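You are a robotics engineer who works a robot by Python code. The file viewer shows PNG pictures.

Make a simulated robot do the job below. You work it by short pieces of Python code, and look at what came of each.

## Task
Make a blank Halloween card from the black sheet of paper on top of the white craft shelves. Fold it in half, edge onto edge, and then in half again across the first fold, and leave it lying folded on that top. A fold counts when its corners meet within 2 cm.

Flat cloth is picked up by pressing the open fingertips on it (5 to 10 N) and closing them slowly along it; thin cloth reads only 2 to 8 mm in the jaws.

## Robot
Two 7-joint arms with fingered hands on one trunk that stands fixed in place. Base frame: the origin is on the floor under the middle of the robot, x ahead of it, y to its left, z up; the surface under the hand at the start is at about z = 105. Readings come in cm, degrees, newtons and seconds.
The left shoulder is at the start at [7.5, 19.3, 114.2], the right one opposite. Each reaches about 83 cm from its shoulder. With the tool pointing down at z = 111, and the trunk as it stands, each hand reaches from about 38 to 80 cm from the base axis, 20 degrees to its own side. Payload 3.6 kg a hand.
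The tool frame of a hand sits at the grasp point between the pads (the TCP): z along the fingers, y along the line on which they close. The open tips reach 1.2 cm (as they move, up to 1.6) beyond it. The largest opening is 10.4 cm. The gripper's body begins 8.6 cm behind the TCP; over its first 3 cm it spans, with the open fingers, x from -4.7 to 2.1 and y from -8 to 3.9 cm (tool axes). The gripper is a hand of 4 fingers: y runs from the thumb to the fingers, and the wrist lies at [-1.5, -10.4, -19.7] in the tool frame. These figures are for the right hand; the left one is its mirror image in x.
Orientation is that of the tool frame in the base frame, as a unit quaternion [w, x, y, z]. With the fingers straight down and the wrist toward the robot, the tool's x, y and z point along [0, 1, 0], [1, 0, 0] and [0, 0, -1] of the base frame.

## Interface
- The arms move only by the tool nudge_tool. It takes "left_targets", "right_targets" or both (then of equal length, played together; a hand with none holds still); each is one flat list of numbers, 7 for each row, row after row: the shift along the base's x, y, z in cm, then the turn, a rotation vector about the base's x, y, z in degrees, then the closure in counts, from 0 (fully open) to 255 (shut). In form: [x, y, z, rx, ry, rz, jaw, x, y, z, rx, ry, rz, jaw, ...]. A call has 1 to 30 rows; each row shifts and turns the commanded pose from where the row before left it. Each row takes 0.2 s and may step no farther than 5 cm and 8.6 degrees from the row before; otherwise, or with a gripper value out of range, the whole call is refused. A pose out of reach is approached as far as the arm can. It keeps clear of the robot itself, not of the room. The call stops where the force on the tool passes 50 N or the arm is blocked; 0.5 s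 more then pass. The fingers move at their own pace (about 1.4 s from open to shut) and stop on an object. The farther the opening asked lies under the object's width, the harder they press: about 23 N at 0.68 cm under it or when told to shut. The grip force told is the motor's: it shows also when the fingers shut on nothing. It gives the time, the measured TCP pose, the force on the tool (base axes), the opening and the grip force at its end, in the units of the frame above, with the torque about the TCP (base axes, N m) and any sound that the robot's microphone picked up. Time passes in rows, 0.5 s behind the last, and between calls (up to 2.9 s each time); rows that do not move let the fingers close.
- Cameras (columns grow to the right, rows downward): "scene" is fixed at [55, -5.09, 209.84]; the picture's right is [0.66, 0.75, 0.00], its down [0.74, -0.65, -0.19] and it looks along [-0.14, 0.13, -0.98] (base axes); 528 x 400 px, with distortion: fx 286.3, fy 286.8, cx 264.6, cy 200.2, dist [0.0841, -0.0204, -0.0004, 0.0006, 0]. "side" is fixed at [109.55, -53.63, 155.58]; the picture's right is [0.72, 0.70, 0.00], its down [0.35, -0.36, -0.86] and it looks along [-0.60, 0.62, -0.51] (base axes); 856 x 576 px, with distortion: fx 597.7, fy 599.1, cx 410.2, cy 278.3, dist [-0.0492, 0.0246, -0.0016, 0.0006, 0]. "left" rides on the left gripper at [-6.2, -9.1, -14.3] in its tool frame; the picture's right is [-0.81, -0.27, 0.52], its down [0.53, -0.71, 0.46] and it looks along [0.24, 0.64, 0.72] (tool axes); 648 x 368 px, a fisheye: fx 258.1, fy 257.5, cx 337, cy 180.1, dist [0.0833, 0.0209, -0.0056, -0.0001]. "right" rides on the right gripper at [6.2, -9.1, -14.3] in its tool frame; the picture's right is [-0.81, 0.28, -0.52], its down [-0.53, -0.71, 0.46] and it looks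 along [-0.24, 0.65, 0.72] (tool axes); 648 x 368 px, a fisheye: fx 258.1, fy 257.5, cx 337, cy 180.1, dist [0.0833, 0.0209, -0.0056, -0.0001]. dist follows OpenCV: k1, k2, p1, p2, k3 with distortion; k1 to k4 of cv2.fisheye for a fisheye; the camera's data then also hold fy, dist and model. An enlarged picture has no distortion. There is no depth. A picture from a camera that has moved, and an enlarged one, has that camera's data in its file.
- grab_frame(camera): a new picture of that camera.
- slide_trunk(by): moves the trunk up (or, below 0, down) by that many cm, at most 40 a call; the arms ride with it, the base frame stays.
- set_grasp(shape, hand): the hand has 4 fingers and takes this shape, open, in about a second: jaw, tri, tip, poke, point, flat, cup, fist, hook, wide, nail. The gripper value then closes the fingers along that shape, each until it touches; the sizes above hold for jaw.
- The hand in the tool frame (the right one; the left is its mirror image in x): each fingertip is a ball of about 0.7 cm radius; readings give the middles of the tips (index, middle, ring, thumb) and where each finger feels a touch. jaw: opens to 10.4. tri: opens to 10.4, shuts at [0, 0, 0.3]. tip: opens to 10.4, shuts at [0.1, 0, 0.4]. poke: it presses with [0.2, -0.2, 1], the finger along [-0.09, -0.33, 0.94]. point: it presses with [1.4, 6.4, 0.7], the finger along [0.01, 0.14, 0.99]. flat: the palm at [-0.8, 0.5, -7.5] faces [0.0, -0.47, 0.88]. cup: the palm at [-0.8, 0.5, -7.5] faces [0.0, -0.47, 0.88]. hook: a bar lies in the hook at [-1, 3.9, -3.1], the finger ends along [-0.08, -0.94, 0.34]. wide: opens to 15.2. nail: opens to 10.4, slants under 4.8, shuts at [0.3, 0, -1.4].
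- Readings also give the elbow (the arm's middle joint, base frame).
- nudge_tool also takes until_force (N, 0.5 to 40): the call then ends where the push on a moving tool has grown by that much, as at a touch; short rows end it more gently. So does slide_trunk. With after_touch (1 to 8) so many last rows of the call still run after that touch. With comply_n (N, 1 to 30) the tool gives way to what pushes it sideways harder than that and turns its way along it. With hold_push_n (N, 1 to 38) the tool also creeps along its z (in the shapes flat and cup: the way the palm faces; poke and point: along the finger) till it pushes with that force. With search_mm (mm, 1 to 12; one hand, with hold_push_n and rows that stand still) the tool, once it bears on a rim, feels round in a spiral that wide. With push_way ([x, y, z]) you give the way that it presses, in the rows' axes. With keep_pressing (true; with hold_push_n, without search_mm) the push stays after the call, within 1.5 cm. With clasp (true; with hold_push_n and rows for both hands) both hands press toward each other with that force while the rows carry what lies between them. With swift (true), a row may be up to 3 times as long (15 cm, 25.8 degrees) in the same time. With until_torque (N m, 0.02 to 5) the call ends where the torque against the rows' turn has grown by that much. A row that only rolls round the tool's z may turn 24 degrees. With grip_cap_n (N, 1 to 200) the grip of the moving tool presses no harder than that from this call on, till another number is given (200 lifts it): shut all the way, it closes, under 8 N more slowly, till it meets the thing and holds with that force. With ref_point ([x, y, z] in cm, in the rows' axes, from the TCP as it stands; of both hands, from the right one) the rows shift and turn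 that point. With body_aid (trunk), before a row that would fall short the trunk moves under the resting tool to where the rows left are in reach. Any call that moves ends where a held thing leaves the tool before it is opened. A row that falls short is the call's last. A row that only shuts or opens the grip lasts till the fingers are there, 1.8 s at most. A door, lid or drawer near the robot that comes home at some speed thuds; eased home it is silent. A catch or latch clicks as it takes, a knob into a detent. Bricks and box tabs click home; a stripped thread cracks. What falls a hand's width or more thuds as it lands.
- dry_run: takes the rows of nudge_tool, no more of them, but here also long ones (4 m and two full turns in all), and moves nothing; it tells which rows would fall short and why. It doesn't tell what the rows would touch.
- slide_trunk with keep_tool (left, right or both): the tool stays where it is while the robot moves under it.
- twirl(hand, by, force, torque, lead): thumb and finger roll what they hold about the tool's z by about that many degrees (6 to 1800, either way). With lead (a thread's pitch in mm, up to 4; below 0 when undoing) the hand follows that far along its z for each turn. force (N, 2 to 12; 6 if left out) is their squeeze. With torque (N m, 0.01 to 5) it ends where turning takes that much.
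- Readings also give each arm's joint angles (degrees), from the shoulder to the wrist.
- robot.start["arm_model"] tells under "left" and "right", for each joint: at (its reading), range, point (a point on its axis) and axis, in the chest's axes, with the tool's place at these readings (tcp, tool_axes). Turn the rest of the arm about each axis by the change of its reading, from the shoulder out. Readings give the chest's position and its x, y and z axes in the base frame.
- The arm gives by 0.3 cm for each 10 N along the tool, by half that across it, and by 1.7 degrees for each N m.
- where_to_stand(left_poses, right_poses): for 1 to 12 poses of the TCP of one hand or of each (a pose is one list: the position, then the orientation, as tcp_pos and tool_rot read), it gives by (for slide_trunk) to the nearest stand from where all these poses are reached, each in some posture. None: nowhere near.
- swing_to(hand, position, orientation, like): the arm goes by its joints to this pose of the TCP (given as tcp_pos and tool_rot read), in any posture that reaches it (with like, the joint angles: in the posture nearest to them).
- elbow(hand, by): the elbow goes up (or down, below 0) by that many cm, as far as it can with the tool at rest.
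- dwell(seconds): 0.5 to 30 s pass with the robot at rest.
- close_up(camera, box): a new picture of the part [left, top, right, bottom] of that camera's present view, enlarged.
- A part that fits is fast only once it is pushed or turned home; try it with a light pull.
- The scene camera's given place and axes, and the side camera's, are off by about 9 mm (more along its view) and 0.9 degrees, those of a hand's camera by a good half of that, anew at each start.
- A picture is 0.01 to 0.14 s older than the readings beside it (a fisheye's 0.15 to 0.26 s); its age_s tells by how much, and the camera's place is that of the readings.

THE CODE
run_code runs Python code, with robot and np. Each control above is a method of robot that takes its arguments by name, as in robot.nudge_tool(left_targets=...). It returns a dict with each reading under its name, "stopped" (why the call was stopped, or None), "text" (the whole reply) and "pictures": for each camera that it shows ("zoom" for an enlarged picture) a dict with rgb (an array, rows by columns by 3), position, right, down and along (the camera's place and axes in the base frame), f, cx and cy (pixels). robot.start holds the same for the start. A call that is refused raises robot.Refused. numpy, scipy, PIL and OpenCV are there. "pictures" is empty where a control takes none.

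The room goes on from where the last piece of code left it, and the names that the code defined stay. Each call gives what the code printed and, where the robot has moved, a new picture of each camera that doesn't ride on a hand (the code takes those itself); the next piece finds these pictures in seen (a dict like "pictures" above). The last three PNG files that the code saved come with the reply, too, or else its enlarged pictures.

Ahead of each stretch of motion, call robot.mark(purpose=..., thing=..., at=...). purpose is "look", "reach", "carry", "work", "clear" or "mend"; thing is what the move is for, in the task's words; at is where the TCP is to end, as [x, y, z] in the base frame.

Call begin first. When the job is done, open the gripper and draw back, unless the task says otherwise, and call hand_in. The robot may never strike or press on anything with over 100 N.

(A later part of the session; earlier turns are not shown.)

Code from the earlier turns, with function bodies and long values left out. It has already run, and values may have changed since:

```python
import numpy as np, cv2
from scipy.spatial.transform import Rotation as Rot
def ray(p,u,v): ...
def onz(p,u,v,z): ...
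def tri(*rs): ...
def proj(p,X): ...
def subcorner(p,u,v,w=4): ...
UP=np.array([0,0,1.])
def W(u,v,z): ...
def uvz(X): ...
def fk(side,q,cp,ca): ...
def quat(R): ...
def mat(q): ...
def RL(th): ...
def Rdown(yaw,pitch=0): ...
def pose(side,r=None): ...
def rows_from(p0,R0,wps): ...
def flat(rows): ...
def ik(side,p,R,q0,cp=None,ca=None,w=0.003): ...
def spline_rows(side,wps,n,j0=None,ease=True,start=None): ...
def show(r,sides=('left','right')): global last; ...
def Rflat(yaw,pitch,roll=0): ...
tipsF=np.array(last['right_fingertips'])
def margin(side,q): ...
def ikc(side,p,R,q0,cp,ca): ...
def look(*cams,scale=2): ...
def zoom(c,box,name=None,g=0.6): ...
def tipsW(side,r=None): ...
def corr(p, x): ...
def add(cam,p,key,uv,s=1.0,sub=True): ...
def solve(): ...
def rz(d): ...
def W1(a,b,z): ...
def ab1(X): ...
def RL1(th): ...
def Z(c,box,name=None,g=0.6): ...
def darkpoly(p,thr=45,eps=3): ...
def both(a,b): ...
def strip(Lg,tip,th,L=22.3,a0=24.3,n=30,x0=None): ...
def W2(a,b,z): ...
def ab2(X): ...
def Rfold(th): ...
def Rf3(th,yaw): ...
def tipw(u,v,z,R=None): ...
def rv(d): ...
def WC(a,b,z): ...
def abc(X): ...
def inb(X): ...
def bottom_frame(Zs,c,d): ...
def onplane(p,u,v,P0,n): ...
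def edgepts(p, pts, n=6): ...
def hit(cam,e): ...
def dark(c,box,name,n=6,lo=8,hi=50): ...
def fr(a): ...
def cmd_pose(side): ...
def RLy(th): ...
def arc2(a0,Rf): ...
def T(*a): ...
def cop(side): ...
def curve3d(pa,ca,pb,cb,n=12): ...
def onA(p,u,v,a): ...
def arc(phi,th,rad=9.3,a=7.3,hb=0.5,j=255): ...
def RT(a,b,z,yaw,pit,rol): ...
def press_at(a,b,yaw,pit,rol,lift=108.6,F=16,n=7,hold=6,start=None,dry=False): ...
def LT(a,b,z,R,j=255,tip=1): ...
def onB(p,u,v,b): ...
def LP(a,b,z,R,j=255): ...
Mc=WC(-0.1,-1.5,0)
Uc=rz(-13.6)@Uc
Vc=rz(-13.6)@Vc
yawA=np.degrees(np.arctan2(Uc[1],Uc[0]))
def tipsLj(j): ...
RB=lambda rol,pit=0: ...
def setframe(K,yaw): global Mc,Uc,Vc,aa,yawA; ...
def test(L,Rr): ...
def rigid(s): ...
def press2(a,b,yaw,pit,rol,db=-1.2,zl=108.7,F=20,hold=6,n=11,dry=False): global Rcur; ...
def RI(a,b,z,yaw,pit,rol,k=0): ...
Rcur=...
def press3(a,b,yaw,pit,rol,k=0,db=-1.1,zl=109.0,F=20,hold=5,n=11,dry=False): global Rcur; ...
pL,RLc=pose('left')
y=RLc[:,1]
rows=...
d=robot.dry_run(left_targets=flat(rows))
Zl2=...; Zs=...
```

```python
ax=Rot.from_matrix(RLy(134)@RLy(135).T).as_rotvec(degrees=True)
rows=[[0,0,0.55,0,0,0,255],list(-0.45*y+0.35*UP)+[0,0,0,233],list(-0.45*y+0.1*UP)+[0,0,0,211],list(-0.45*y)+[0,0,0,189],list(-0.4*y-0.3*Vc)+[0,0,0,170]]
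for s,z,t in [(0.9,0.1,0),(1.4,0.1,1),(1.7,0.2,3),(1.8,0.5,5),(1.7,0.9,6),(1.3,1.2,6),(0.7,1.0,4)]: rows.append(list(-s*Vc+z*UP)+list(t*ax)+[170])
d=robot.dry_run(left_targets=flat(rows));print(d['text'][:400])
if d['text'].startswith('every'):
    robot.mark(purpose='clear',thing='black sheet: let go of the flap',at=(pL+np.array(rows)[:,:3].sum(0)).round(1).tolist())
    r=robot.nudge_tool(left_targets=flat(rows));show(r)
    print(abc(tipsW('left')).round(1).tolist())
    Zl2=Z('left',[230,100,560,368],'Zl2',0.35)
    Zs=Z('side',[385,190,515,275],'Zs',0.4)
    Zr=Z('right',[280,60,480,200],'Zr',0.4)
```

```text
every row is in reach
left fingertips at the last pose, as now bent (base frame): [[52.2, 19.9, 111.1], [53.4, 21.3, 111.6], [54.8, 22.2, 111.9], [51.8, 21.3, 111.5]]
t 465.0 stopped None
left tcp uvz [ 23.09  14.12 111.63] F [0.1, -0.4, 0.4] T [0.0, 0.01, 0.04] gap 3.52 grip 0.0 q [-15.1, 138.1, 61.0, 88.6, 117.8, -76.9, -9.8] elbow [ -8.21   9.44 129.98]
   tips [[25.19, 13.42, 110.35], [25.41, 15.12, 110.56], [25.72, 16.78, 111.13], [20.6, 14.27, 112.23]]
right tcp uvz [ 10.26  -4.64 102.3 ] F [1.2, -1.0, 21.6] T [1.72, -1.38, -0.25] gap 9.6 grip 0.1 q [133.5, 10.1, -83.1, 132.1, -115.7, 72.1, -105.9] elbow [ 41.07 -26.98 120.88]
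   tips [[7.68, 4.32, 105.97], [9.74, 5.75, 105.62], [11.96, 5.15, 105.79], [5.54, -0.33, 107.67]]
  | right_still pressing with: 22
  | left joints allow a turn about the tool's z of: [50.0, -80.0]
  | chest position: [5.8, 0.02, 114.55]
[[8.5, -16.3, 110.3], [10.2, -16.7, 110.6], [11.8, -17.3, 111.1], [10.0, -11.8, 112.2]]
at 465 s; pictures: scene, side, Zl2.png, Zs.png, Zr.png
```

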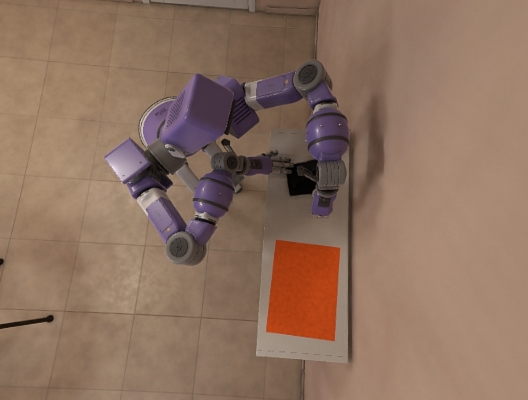

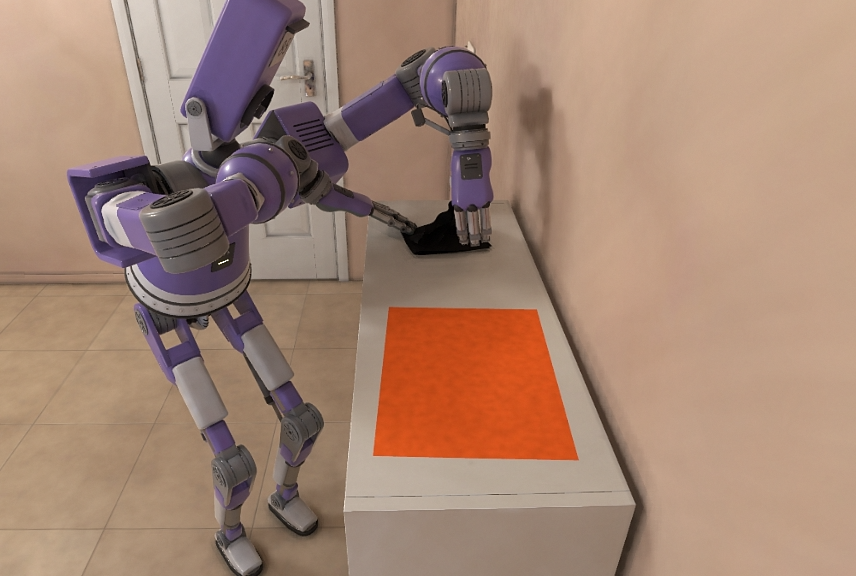

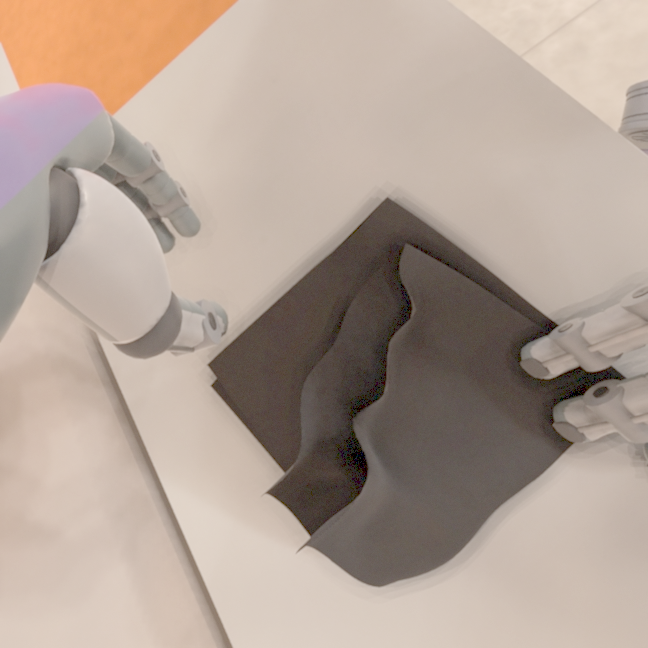

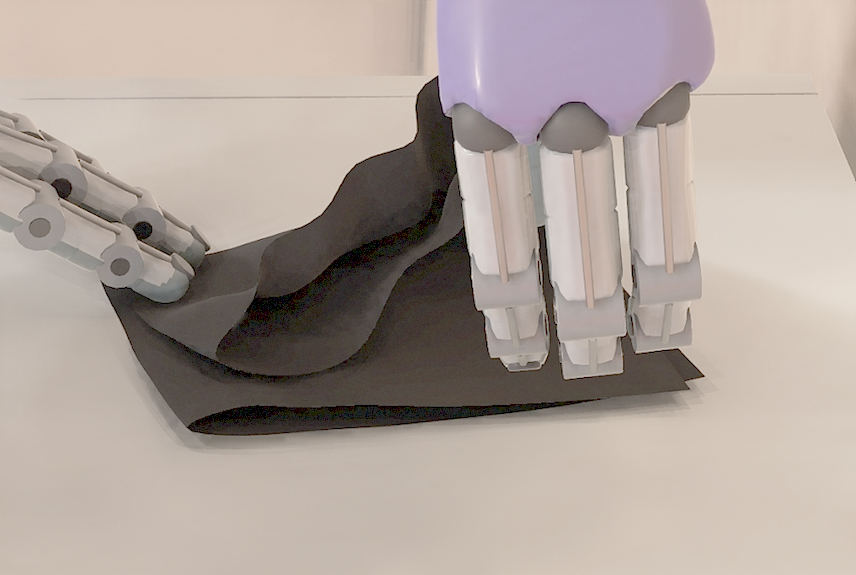

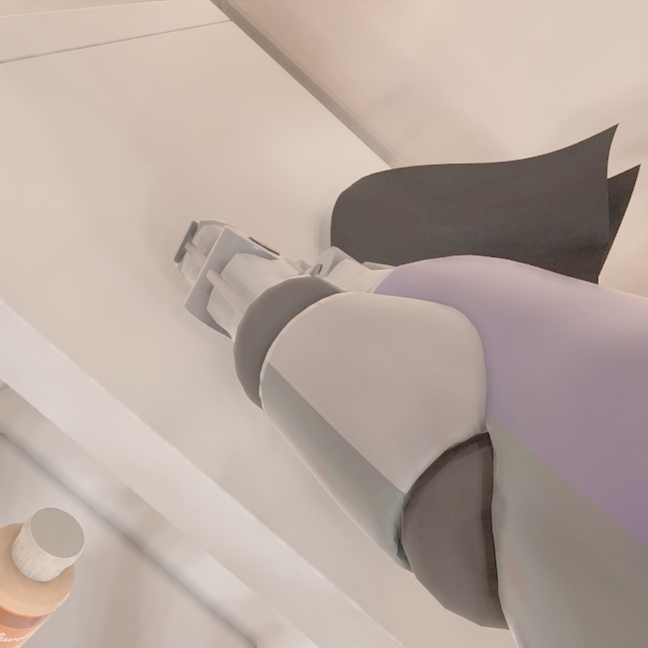

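```python
print('C',T((Zl2,297,553),(Zr,618,124)),'B',T((Zl2,264,493),(Zr,641,163)))
print('M2',T((Zl2,406,243),(Zs,217,355)),'M1',T((Zl2,388,198),(Zs,188,428)),'A',T((Zl2,208,365),(Zs,691,389)),'D',T((Zl2,212,386),(Zs,705,376)))
print('outer side edge');print(curve3d(Zr,[(618,124),(560,152),(500,162),(420,166),(370,176),(335,205)],Zl2,[(297,553),(308,543),(335,562),(362,581),(385,586),(420,577)],7).round(1))
print('outer top edge');print(curve3d(Zs,[(217,355),(255,295),(265,245),(320,215),(355,165),(415,140),(420,95),(438,77)],Zl2,[(406,243),(400,270),(411,315),(390,345),(383,395),(353,418),(367,470),(355,500),(310,542),(297,553)],10).round(1))
print('inner top edge');print(curve3d(Zs,[(217,355),(250,373),(320,373),(360,350),(400,275),(440,243),(463,230)],Zl2,[(406,243),(385,265),(350,305),(335,345),(305,385),(300,440),(288,470),(264,493)],8).round(1))
```

```text
C ([11.6, -4.3, 113.8], [0.15, 0.15]) B ([11.6, -5.9, 113.5], [0.1, 0.1])
M2 ([1.8, -8.6, 106.6], [0.09, 0.09]) M1 ([0.6, -10.7, 105.6], [0.06, 0.06]) A ([14.9, -10.9, 105.4], [0.0, 0.0]) D ([15.7, -9.9, 105.2], [0.0, 0.0])
outer side edge
[[ 11.1  -4.2 113.8   0. ]
 [ 11.9  -3.8 112.5   0.1]
 [ 12.8  -3.3 111.1   0.1]
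 [ 14.5  -2.6 109.6   0. ]
 [ 13.9  -1.  108.5   0. ]
 [ 14.6   0.1 106.9   0. ]
 [ 16.7   0.2 104.2   0. ]]
outer top edge
[[  2.   -8.5 106.5   0. ]
 [  2.7  -8.  107.4   0. ]
 [  3.3  -7.3 108.1   0. ]
 [  3.8  -6.7 109.    0. ]
 [  5.   -6.3 109.3   0. ]
 [  5.8  -5.9 110.    0. ]
 [  6.8  -5.3 110.6   0. ]
 [  7.9  -5.4 111.    0. ]
 [  8.5  -4.5 111.6   0. ]
 [  9.2  -4.  112.4   0. ]]
inner top edge
[[  1.9  -8.6 106.6   0. ]
 [  3.1  -8.5 105.9   0. ]
 [  4.4  -8.3 105.7   0. ]
 [  5.7  -8.2 105.9   0. ]
 [  6.5  -7.9 106.7   0. ]
 [  7.2  -7.5 107.7   0. ]
 [  8.1  -7.3 108.5   0. ]
 [  9.3  -7.1 109.1   0. ]]
at 465 s; pictures: none, as the robot has not moved
```

```python
pc,_=cmd_pose('right');pc=pc+[0,0,0.65];pr,_=pose('right')
wps=[(pr+[0,0,1.6],Rcur,0),(pr+[0,0,3.8]-0.8*Uc+0.8*Vc,Rcur,0),RT(-2.2,0.3,111.0,58,-2,3),RT(-4.5,-4.5,110.8,60,-3,7)]
rows=spline_rows('right',wps,13,start=(pc,Rcur))
d=robot.dry_run(right_targets=flat(rows));print(d['text'][:300])
if d['text'].startswith('every'):
    robot.mark(purpose='clear',thing='black sheet: let go of the hinge',at=wps[-1][0].round(1).tolist())
    r=robot.nudge_tool(right_targets=flat(rows));show(r);Rcur=wps[-1][1]
    Zl2=Z('left',[230,100,560,368],'Zl2',0.35)
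    Zs=Z('side',[385,180,515,275],'Zs',0.4)
    Zr=Z('right',[260,40,480,200],'Zr',0.4)
```

```text
right hand would fall short: row 7, 8 (row 7: the arm would meet the robot's body; short by 1.2 cm and 1.0 degrees; another posture of the arm reaches the last pose; with body_aid the robot looks for a place from which the rows are in reach)
right fingertips at the last pose, as now bent (base frame
at 465 s; pictures: scene, side
```

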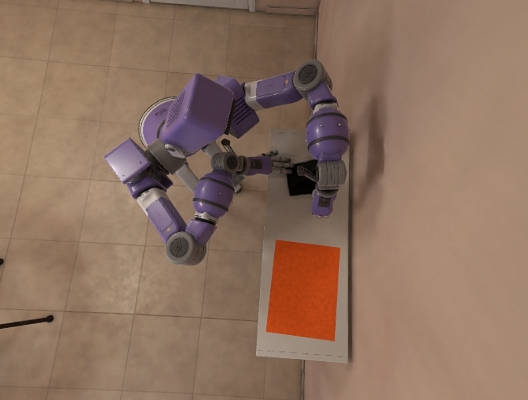

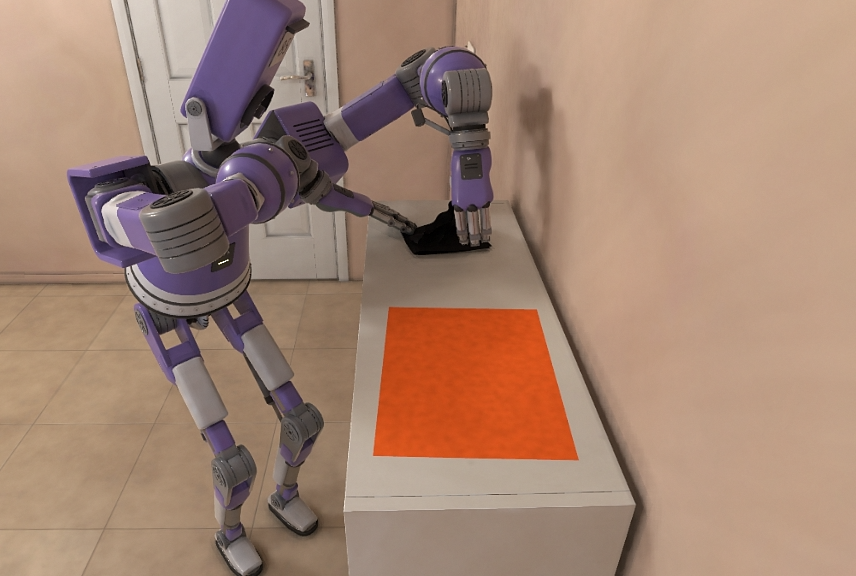

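```python
for pit in (2,6):
    wps=[(pr+[0,0,1.6],Rcur,0),RT(2.4,0.3,109.3,57,-1,2),RT(-0.3,-1.0,111.0,59,pit,4),RT(-3.5,-5.5,110.8,62,pit-2,7)]
    rows=spline_rows('right',wps,13,start=(pc,Rcur))
    d=robot.dry_run(right_targets=flat(rows));print(d['text'][:200])
    if d['text'].startswith('every'): break
if d['text'].startswith('every'):
    robot.mark(purpose='clear',thing='black sheet: let go of the hinge',at=wps[-1][0].round(1).tolist())
    r=robot.nudge_tool(right_targets=flat(rows));show(r);Rcur=wps[-1][1]
    Zl2=Z('left',[230,100,560,368],'Zl2',0.35)
    Zs=Z('side',[385,180,515,275],'Zs',0.4)
    Zr=Z('right',[260,40,480,200],'Zr',0.4)
```

```text
every row is in reach
right fingertips at the last pose, as now bent (base frame): [[35.4, 14.9, 111.9], [37.8, 14.9, 111.2], [39.4, 13.1, 111.2], [31.4, 12.5, 114.4]]
t 468.8 stopped None
left tcp uvz [ 23.16  14.16 111.44] F [0.0, 0.3, 0.5] T [-0.02, 0.01, -0.03] gap 3.52 grip 0.1 q [-15.0, 138.1, 61.1, 88.5, 117.8, -77.0, -9.9] elbow [ -8.21   9.44 129.98]
   tips [[25.26, 13.45, 110.16], [25.48, 15.16, 110.37], [25.78, 16.81, 110.94], [20.66, 14.31, 112.04]]
right tcp uvz [ 17.44 -10.82 109.48] F [0.3, -0.1, -0.3] T [0.02, -0.02, 0.01] gap 9.6 grip 0.0 q [131.9, 29.2, -66.8, 129.7, -84.2, 73.9, -133.5] elbow [ 46.08 -36.21 120.21]
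   tips [[14.12, -1.73, 112.09], [15.99, -0.21, 111.1], [18.28, -0.41, 111.38], [12.71, -6.12, 114.54]]
  | right joints allow a turn about the tool's z of: [40.0, -30.0]
  | chest position: [5.82, -0.02, 114.52]
at 469 s; pictures: scene, side, Zl2.png, Zs.png, Zr.png
```

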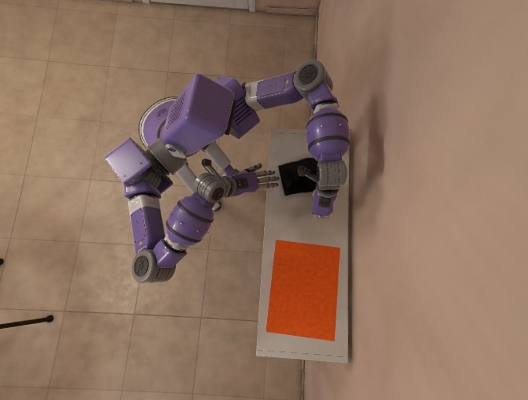

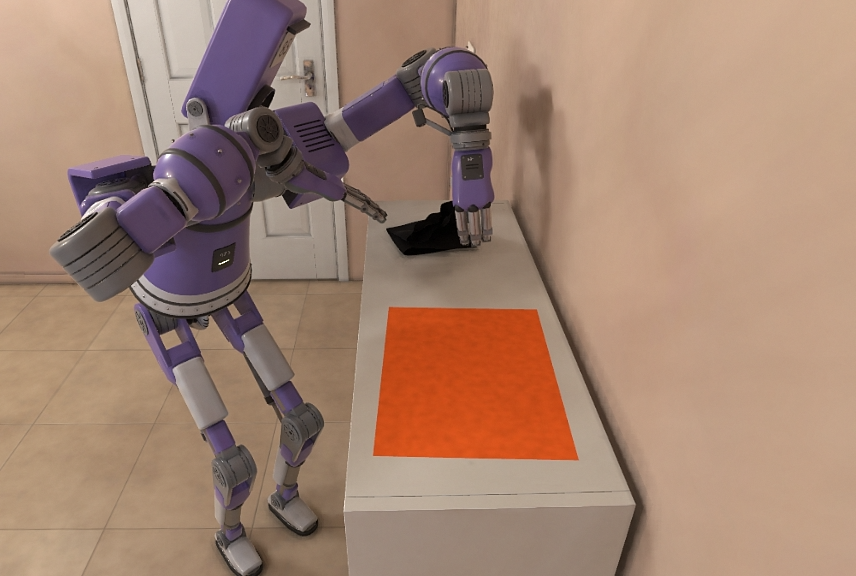

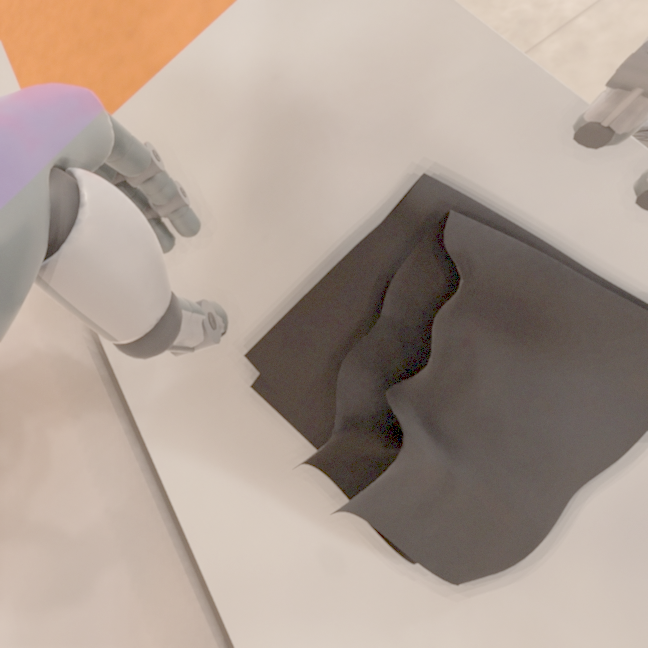

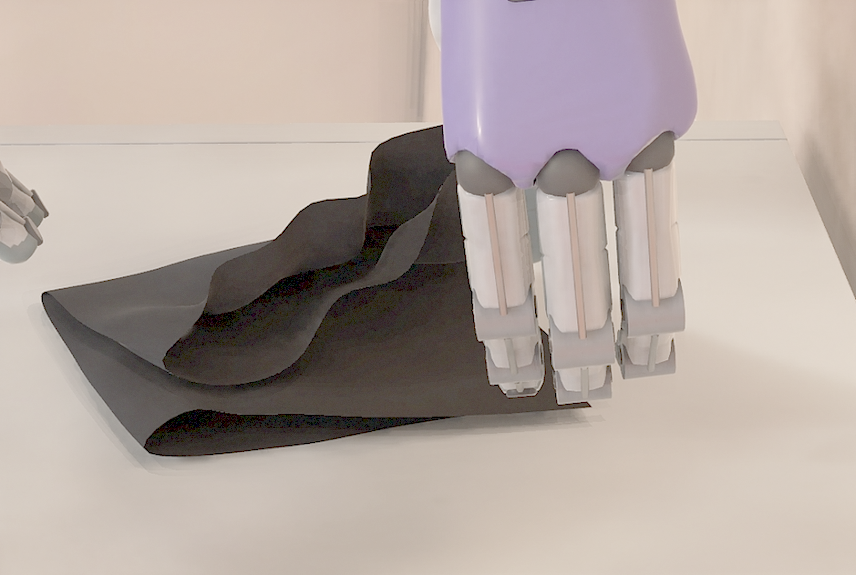

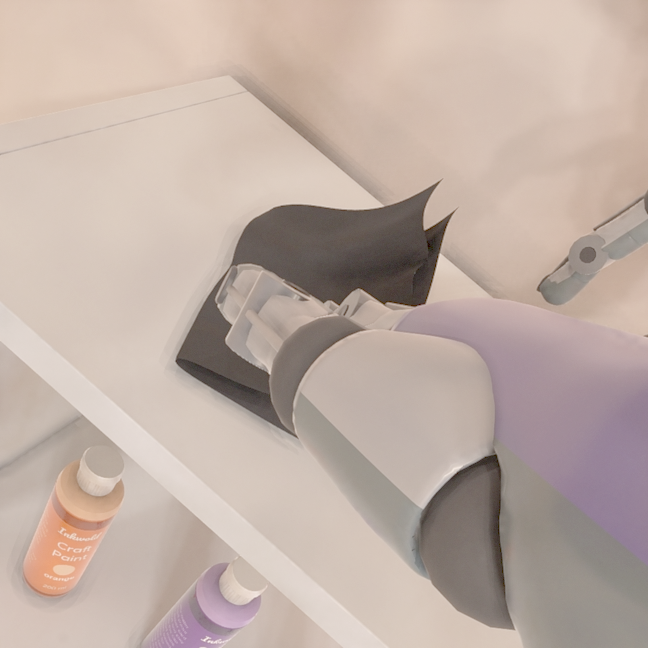

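```python
pts={'C':T((Zl2,332,514),(Zr,443,179)),'B':T((Zl2,295,467),(Zr,458,207)),'M2':T((Zl2,448,210),(Zs,163,361)),'M1':T((Zl2,425,174),(Zs,144,447)),'K':T((Zs,42,298),(Zr,175,360)),'A':T((Zl2,245,355),(Zs,592,407))}
for k,v in pts.items(): print(k,v)
print('D',abc(onz(Zl2,250,386,105.3)).round(1))
print('outer side edge');print(curve3d(Zr,[(443,179),(415,197),(380,208),(330,207),(280,206),(252,218),(238,245)],Zl2,[(332,514),(345,511),(372,522),(400,548),(425,570),(458,584),(490,577)],8).round(1))
Zc=Z('scene',[268,148,328,204],'Zc',0.4)
Zl3=Z('left',[330,170,620,368],'Zl3',0.35)
```

```text
C ([10.1, -4.5, 113.2], [0.25, 0.25])
B ([10.6, -6.0, 112.5], [0.24, 0.24])
M2 ([-0.3, -8.6, 107.4], [0.06, 0.06])
M1 ([-1.2, -10.4, 105.6], [0.08, 0.08])
K ([-2.4, 0.4, 105.5], [0.08, 0.08])
A ([12.7, -9.9, 105.3], [0.04, 0.04])
D [ 13.7  -8.5 105.3]
outer side edge
[[ 10.1  -4.5 113.2   0.3]
 [ 11.   -4.  111.6   0.3]
 [ 12.   -3.2 109.9   0.1]
 [ 11.1  -2.  109.2   0. ]
 [ 11.4  -0.5 108.1   0. ]
 [ 11.7   1.  106.9   0. ]
 [ 12.2   2.3 105.1   0. ]
 [ 14.1   2.6 102.    0. ]]
at 469 s; pictures: Zc.png, Zl3.png
```

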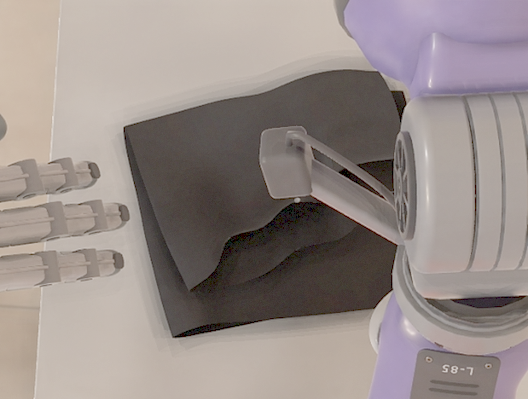

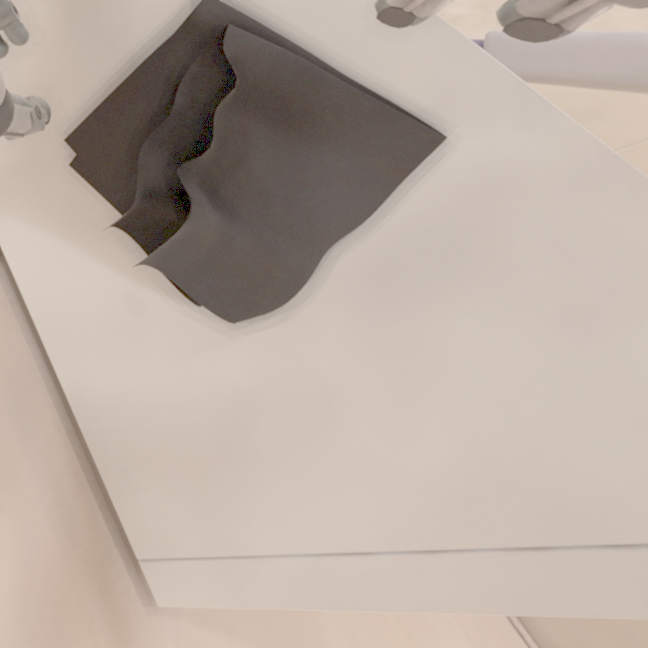

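```python
Zr2=Z('right',[305,120,375,190],'Zr2',0.3)
Zs2=Z('side',[380,218,425,258],'Zs2',0.3)
Zl4=Z('left',[490,215,560,285],'Zl4',0.3)
```

```text
at 469 s; pictures: Zr2.png, Zs2.png, Zl4.png
```

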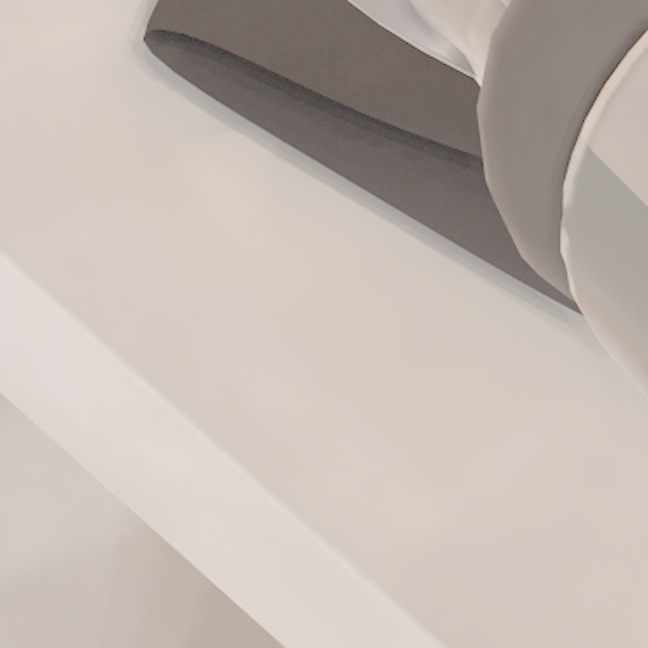

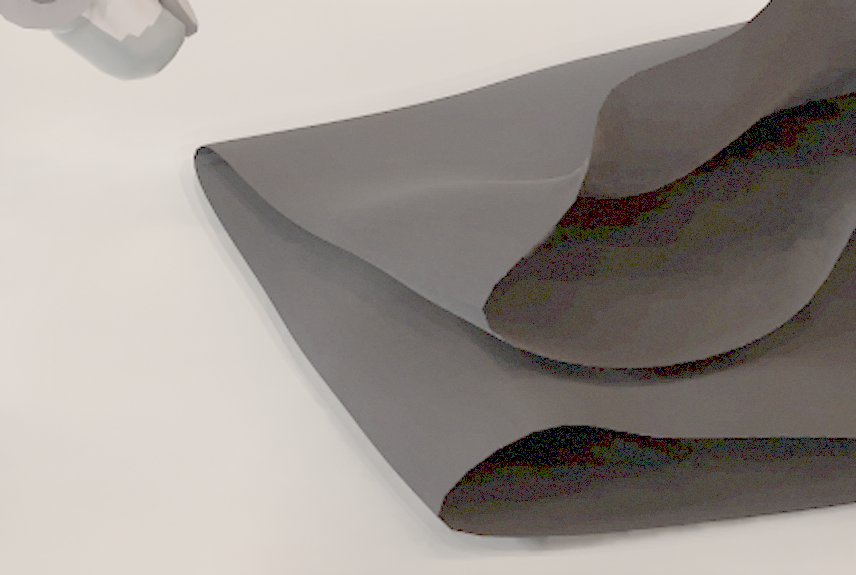

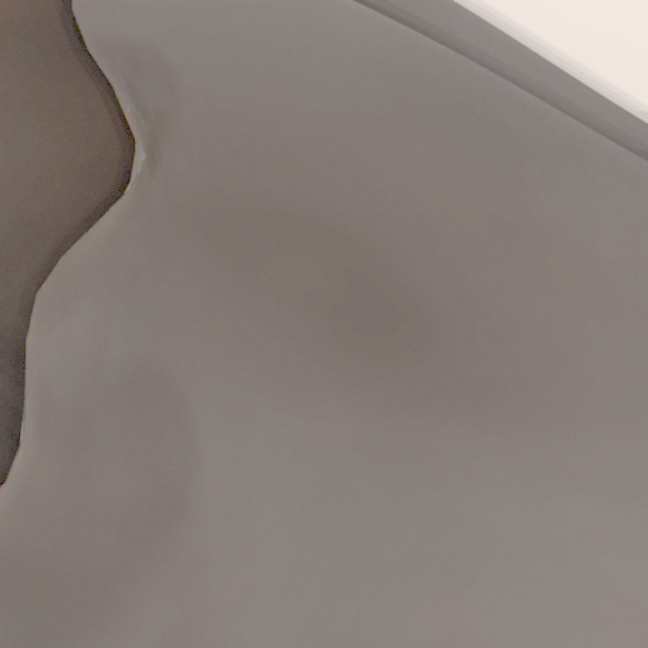

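```python
setframe(WC(-2.4,0.4,0),61.3)
print(uvz(Mc),abc(pose('left')[0]),abc(tipsW('left')).round(1).tolist())
def LF(a,b,z,R,j,k=1): return (WC(a,b,z)-R@tipsLj(j)[k],R,j)
Rp=RLy(124)
wl=[LF(10.3,-14.0,110.3,rz(-6)@RLy(118),70),LF(10.2,-10.8,109.0,Rp,15),LF(10.2,-9.8,107.2,Rp,15),LF(10.2,-9.6,105.8,Rp,15)]
print(abc(tipsLj(15)@Rp.T+wl[-1][0]).round(1).tolist(),abc(wl[-1][0]))
for w in wl: print(abc(tipsLj(w[2])@w[1].T+w[0]).round(1)[[1,3]].tolist())
rows=spline_rows('left',wl,13,j0=150)
d=robot.dry_run(left_targets=flat(rows));print(d['text'][:400])
Kf,yf=Mc.copy(),yawA
setframe(W(11,5.5,0),44)
w2=LF(10.2,-9.6,105.8,RLy(124),15)
rows2=rows+spline_rows('left',[w2],7,start=wl[-1][:2])
d=robot.dry_run(left_targets=flat(rows2));print(d['text'][:400])
setframe(Kf,yf)
```

```text
[10.12  0.37  0.  ] [ 10.22 -15.99 111.44] [[9.0, -17.9, 110.2], [10.6, -18.5, 110.4], [12.2, -19.2, 110.9], [11.0, -13.6, 112.0]]
[[8.5, -9.7, 105.9], [10.2, -9.6, 105.8], [11.9, -9.9, 106.1], [9.1, -0.4, 112.3]] [  9.1   -5.19 109.26]
[[10.3, -14.0, 110.3], [10.0, -6.0, 114.7]]
[[10.2, -10.8, 109.0], [9.1, -1.6, 115.5]]
[[10.2, -9.8, 107.2], [9.1, -0.6, 113.7]]
[[10.2, -9.6, 105.8], [9.1, -0.4, 112.3]]
every row is in reach
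left fingertips at the last pose, as now bent (base frame): [[44.0, 23.1, 107.7], [44.8, 24.6, 107.6], [45.8, 26.0, 108.0], [40.6, 25.6, 110.6]]
every row is in reach
left fingertips at the last pose, as now bent (base frame): [[48.9, 23.1, 107.7], [50.1, 24.3, 107.6], [51.5, 25.3, 108.0], [46.4, 26.5, 110.6]]
at 469 s; pictures: scene, side
```

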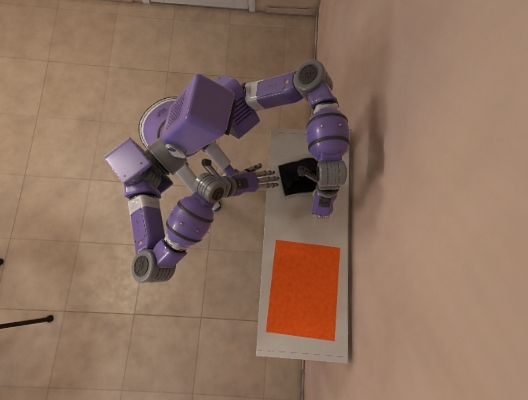

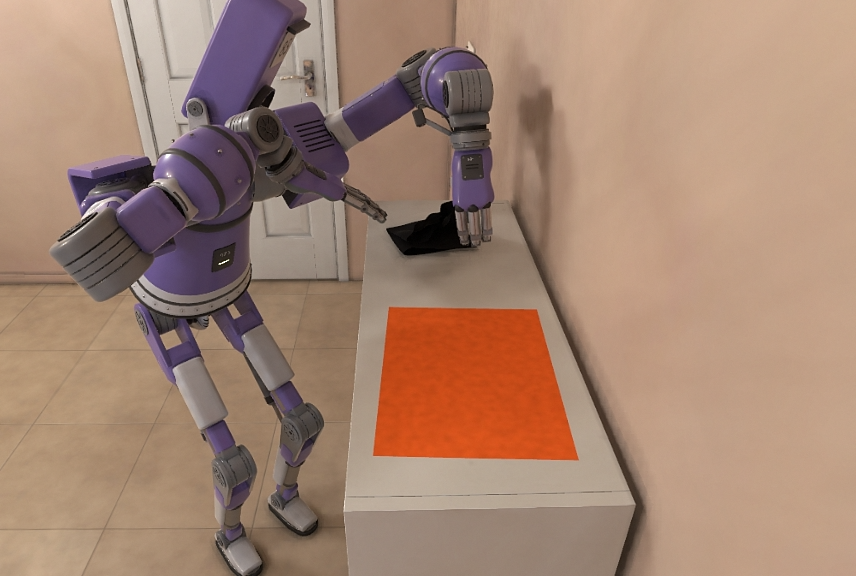

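```python
wl=[LF(10.3,-15.0,109.9,rz(-6)@RLy(118),15),LF(10.2,-10.8,109.0,Rp,15),LF(10.2,-9.8,107.2,Rp,15),LF(10.2,-9.6,105.9,Rp,15)]
rows=spline_rows('left',wl,14,j0=100)
d=robot.dry_run(left_targets=flat(rows));print(d['text'][:100])
robot.mark(purpose='mend',thing='black sheet: pin the base under the raised flap',at=wl[-1][0].round(1).tolist())
r=robot.nudge_tool(left_targets=flat(rows));show(r,('left',))
r=robot.nudge_tool(left_targets=[0,0,0,0,0,0,15]*5,hold_push_n=10,push_way=[0,0,-1],keep_pressing=True);show(r,('left',))
print(abc(tipsW('left')).round(1).tolist(),abc(cop('left')).round(1))
Zl2=Z('left',[200,20,540,340],'Zl2',0.35)
Zs=Z('side',[380,180,510,275],'Zs',0.4)
Zr=Z('right',[260,40,480,200],'Zr',0.4)
```

```text
every row is in reach
left fingertips at the last pose, as now bent (base frame): [[44.0, 23.1, 107.
t 472.7 stopped None
left tcp uvz [ 12.86  10.37 109.47] F [-0.2, 0.4, -0.6] T [0.0, -0.03, -0.02] gap 9.64 grip 0.1 q [-7.4, 129.3, 53.9, 101.9, 120.5, -88.6, 12.8] elbow [-13.78   9.1  129.62]
   tips [[16.9, 10.77, 106.16], [16.88, 12.52, 106.04], [16.7, 14.25, 106.33], [8.14, 9.23, 112.53]]
  | left joints allow a turn about the tool's z of: [80.0, -80.0]
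  | chest position: [5.81, -0.02, 114.55]
t 474.2 stopped None
left tcp uvz [ 13.03  10.36 108.98] F [0.2, 0.9, 9.5] T [-0.12, -0.4, 0.04] gap 9.5 grip 0.0 q [-7.5, 128.8, 53.7, 102.8, 119.7, -87.2, 13.2] elbow [-14.28   9.21 128.97]
   tips [[17.27, 10.85, 105.68], [16.98, 12.49, 105.7], [16.91, 14.26, 105.92], [8.25, 9.2, 111.96]]
  | left_mean force: [0.96, -0.17, 5.86]
  | left_still pressing with: 10
  | right_mean force: [0.0, -0.06, 0.16]
  | left joints allow a turn about the tool's z of: [90.0, -80.0]
  | chest position: [5.81, 0.08, 114.47]
[[8.4, -9.5, 105.7], [10.1, -9.6, 105.7], [11.8, -10.0, 105.9], [9.0, -0.3, 112.0]] [  9.5  -9.6 105. ]
at 474 s; pictures: scene, side, Zl2.png, Zs.png, Zr.png
```

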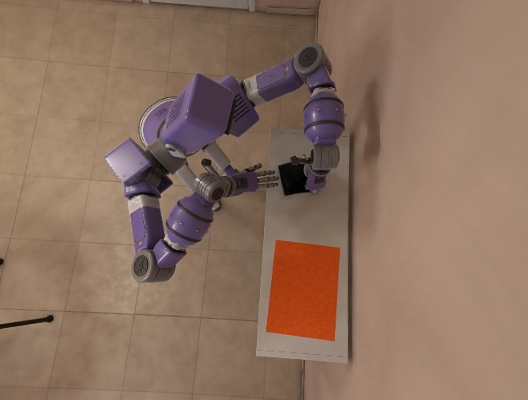

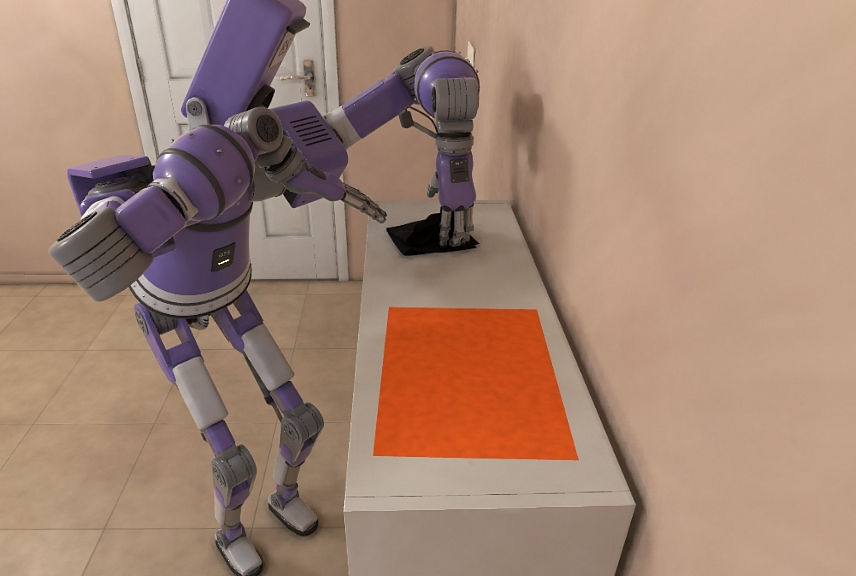

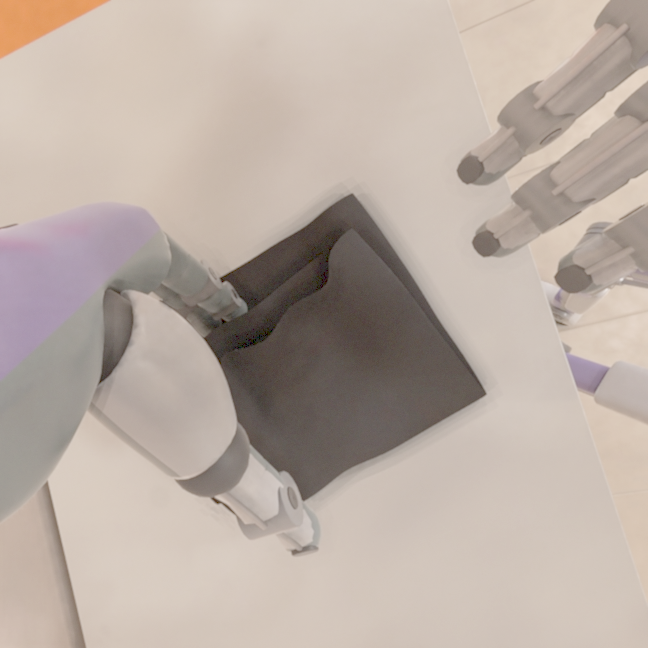

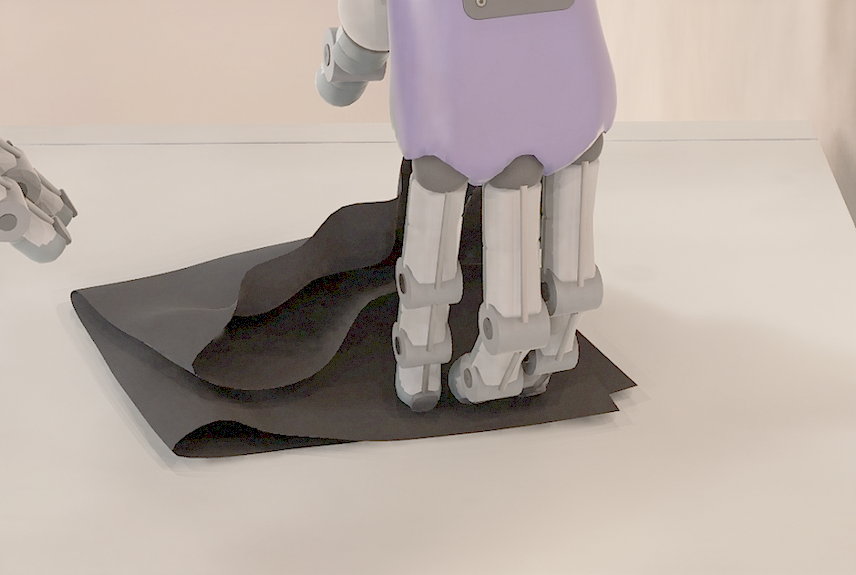

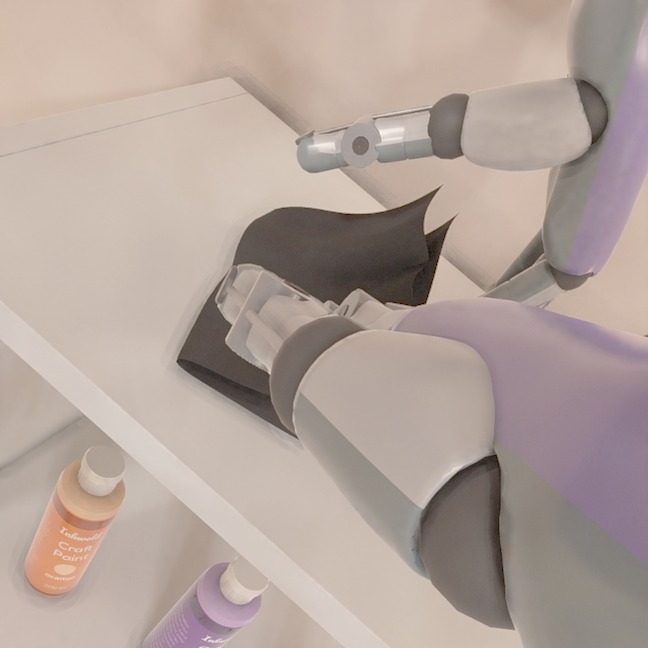

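```python
pL,RLc=pose('left');c0=tipsW('left')[1];m=abc(c0)
setframe(W(11,5.5,0),44)
c1=WC(m[0],m[1],c0[2])
n=9;w=np.diff(0.6*np.linspace(0,1,n+1)+0.4*(1-np.cos(np.pi*np.linspace(0,1,n+1)))/2)
rows=[list((c1-c0)*f)+[0,0,-17.3*f,15] for f in w]
robot.mark(purpose='mend',thing='black sheet: slide it away from the front edge',at=(c1+rz(-17.3)@(pL-c0)).round(1).tolist())
r=robot.nudge_tool(left_targets=flat(rows),ref_point=[float(x) for x in c0-pL],hold_push_n=9,push_way=[0,0,-1]);show(r,('left',))
r=robot.nudge_tool(left_targets=[0,0,0,0,0,0,15]*4,hold_push_n=20,push_way=[0,0,-1],keep_pressing=True);show(r,('left',))
print(abc(tipsW('left')).round(1).tolist(),abc(cop('left')).round(1))
Zl2=Z('left',[240,80,500,320],'Zl2',0.35)
Zs=Z('side',[385,180,515,275],'Zs',0.4)
Zr=Z('right',[280,40,480,180],'Zr',0.4)
```

```text
t 476.8 stopped None
left tcp uvz [ 16.63  14.   109.29] F [-2.3, 0.2, 9.5] T [-0.2, -0.23, -0.04] gap 9.48 grip 0.1 q [-15.1, 135.7, 56.9, 89.2, 120.9, -87.7, -9.7] elbow [ -9.25  10.   128.97]
   tips [[21.04, 13.11, 105.97], [21.17, 14.78, 105.89], [21.51, 16.54, 106.21], [11.73, 14.34, 112.27]]
  | left joints allow a turn about the tool's z of: [60.0, -80.0]
  | chest position: [5.79, 0.09, 114.47]
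t 478.1 stopped None
left tcp uvz [ 16.82  14.01 109.05] F [-1.6, 0.7, 19.3] T [-0.53, -0.55, 0.0] gap 9.3 grip 0.1 q [-15.1, 135.3, 56.9, 89.8, 120.5, -86.8, -9.5] elbow [ -9.79   9.91 129.11]
   tips [[21.12, 13.19, 105.83], [21.24, 14.97, 105.78], [21.72, 16.57, 106.05], [11.88, 14.32, 111.97]]
  | left_mean force: [-1.38, 0.22, 16.76]
  | left_still pressing with: 20
  | right_mean force: [-0.34, -0.02, -0.07]
  | left joints allow a turn about the tool's z of: [60.0, -80.0]
  | chest position: [5.77, -0.07, 114.51]
[[8.3, -9.7, 105.8], [10.0, -9.7, 105.8], [11.7, -10.1, 106.0], [8.9, -0.4, 112.0]] [  9.1  -9.6 105. ]
at 478 s; pictures: scene, side, Zl2.png, Zs.png, Zr.png
```

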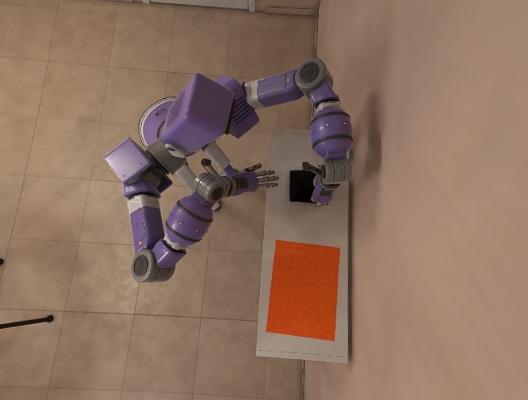

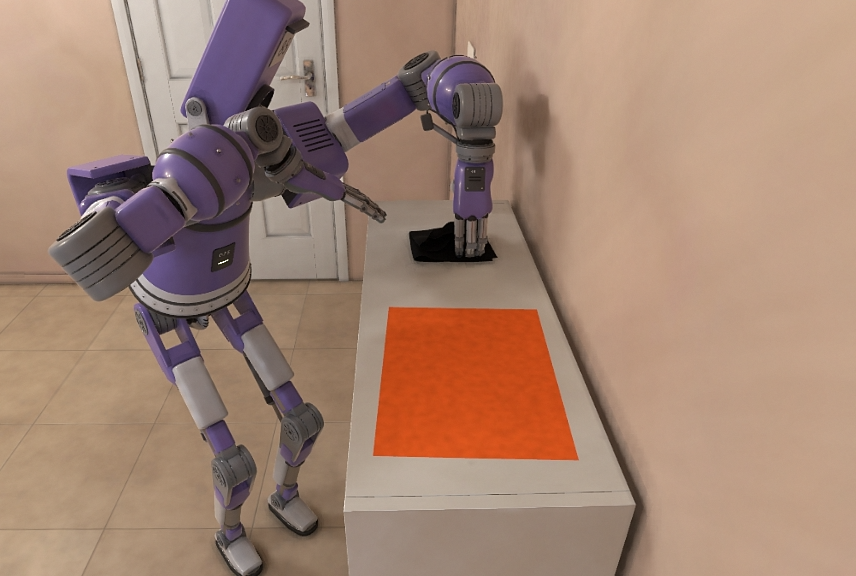

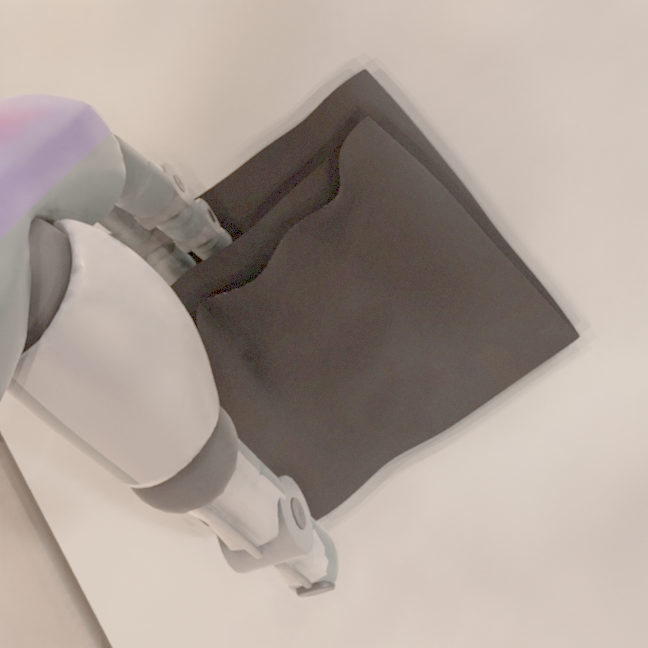

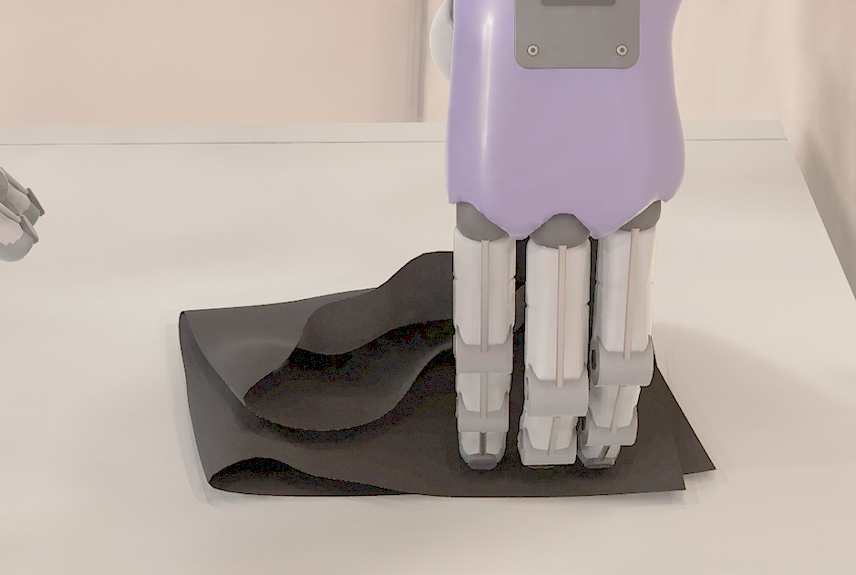

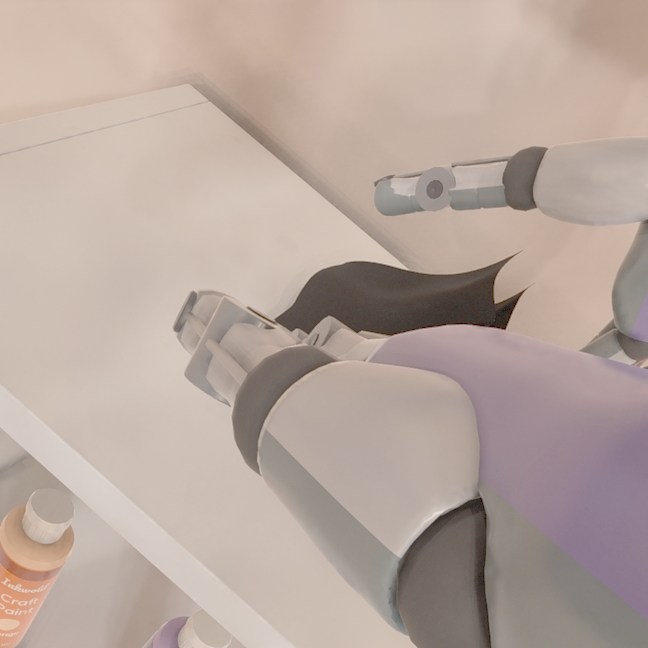

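```python
print('K',T((Zl2,580,336),(Zs,179,316)),'M1',T((Zl2,365,69),(Zs,208,482)),'M2',T((Zl2,368,116),(Zs,243,400)))
print('A',abc(onz(Zs,685,490,105.3)).round(1),'D',abc(onz(Zs,716,469,105.2)).round(1))
for q in [(480,402),(390,461),(320,518)]: print(q,abc(onz(Zl2,*q,105.7)).round(1))
print(curve3d(Zs,[(243,400),(265,424),(320,432),(380,417),(415,378),(452,347)],Zl2,[(368,116),(340,150),(290,195),(235,240),(195,268),(172,288)],7).round(1))
wr=[RT(1.5,-4.2,111.3,53,-4,0),RT(5.8,-3.4,109.8,50,-6,-3),RT(6.3,-3.6,107.5,50,-6,-3),RT(6.3,-3.7,105.6,50,-6,-3)]
rows=spline_rows('right',wr,14)
d=robot.dry_run(right_targets=flat(rows)+list(-4.6*Vc)+[0,0,0,0]);print(d['text'][:400])
print(abc(tipsF@wr[-1][1].T+wr[-1][0]).round(1))
```

```text
K ([-0.9, -0.3, 105.3], [0.1, 0.1]) M1 ([-0.1, -12.0, 105.6], [0.1, 0.1]) M2 ([0.9, -10.1, 107.3], [0.12, 0.12])
A [ 13.9 -12.  105.3] D [ 15.  -10.5 105.2]
(480, 402) [  2.9   0.  105.7]
(390, 461) [  6.6   0.4 105.7]
(320, 518) [  9.9   1.  105.7]
[[  1.  -10.  107.2   0. ]
 [  2.   -9.9 106.4   0. ]
 [  3.2  -9.8 106.1   0. ]
 [  4.4  -9.5 106.3   0. ]
 [  5.4  -9.3 106.8   0. ]
 [  6.3  -9.1 107.6   0. ]
 [  7.2  -8.9 108.4   0. ]]
every row is in reach
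right fingertips at the last pose, as now bent (base frame): [[46.1, 21.7, 106.0], [48.6, 21.0, 105.6], [49.7, 19.0, 106.1], [41.2, 20.4, 107.6]]
[[  5.   -1.5 105.8]
 [  6.3  -3.7 105.6]
 [  5.5  -5.8 105.9]
 [  0.1   1.7 107.3]]
at 478 s; pictures: scene, side
```

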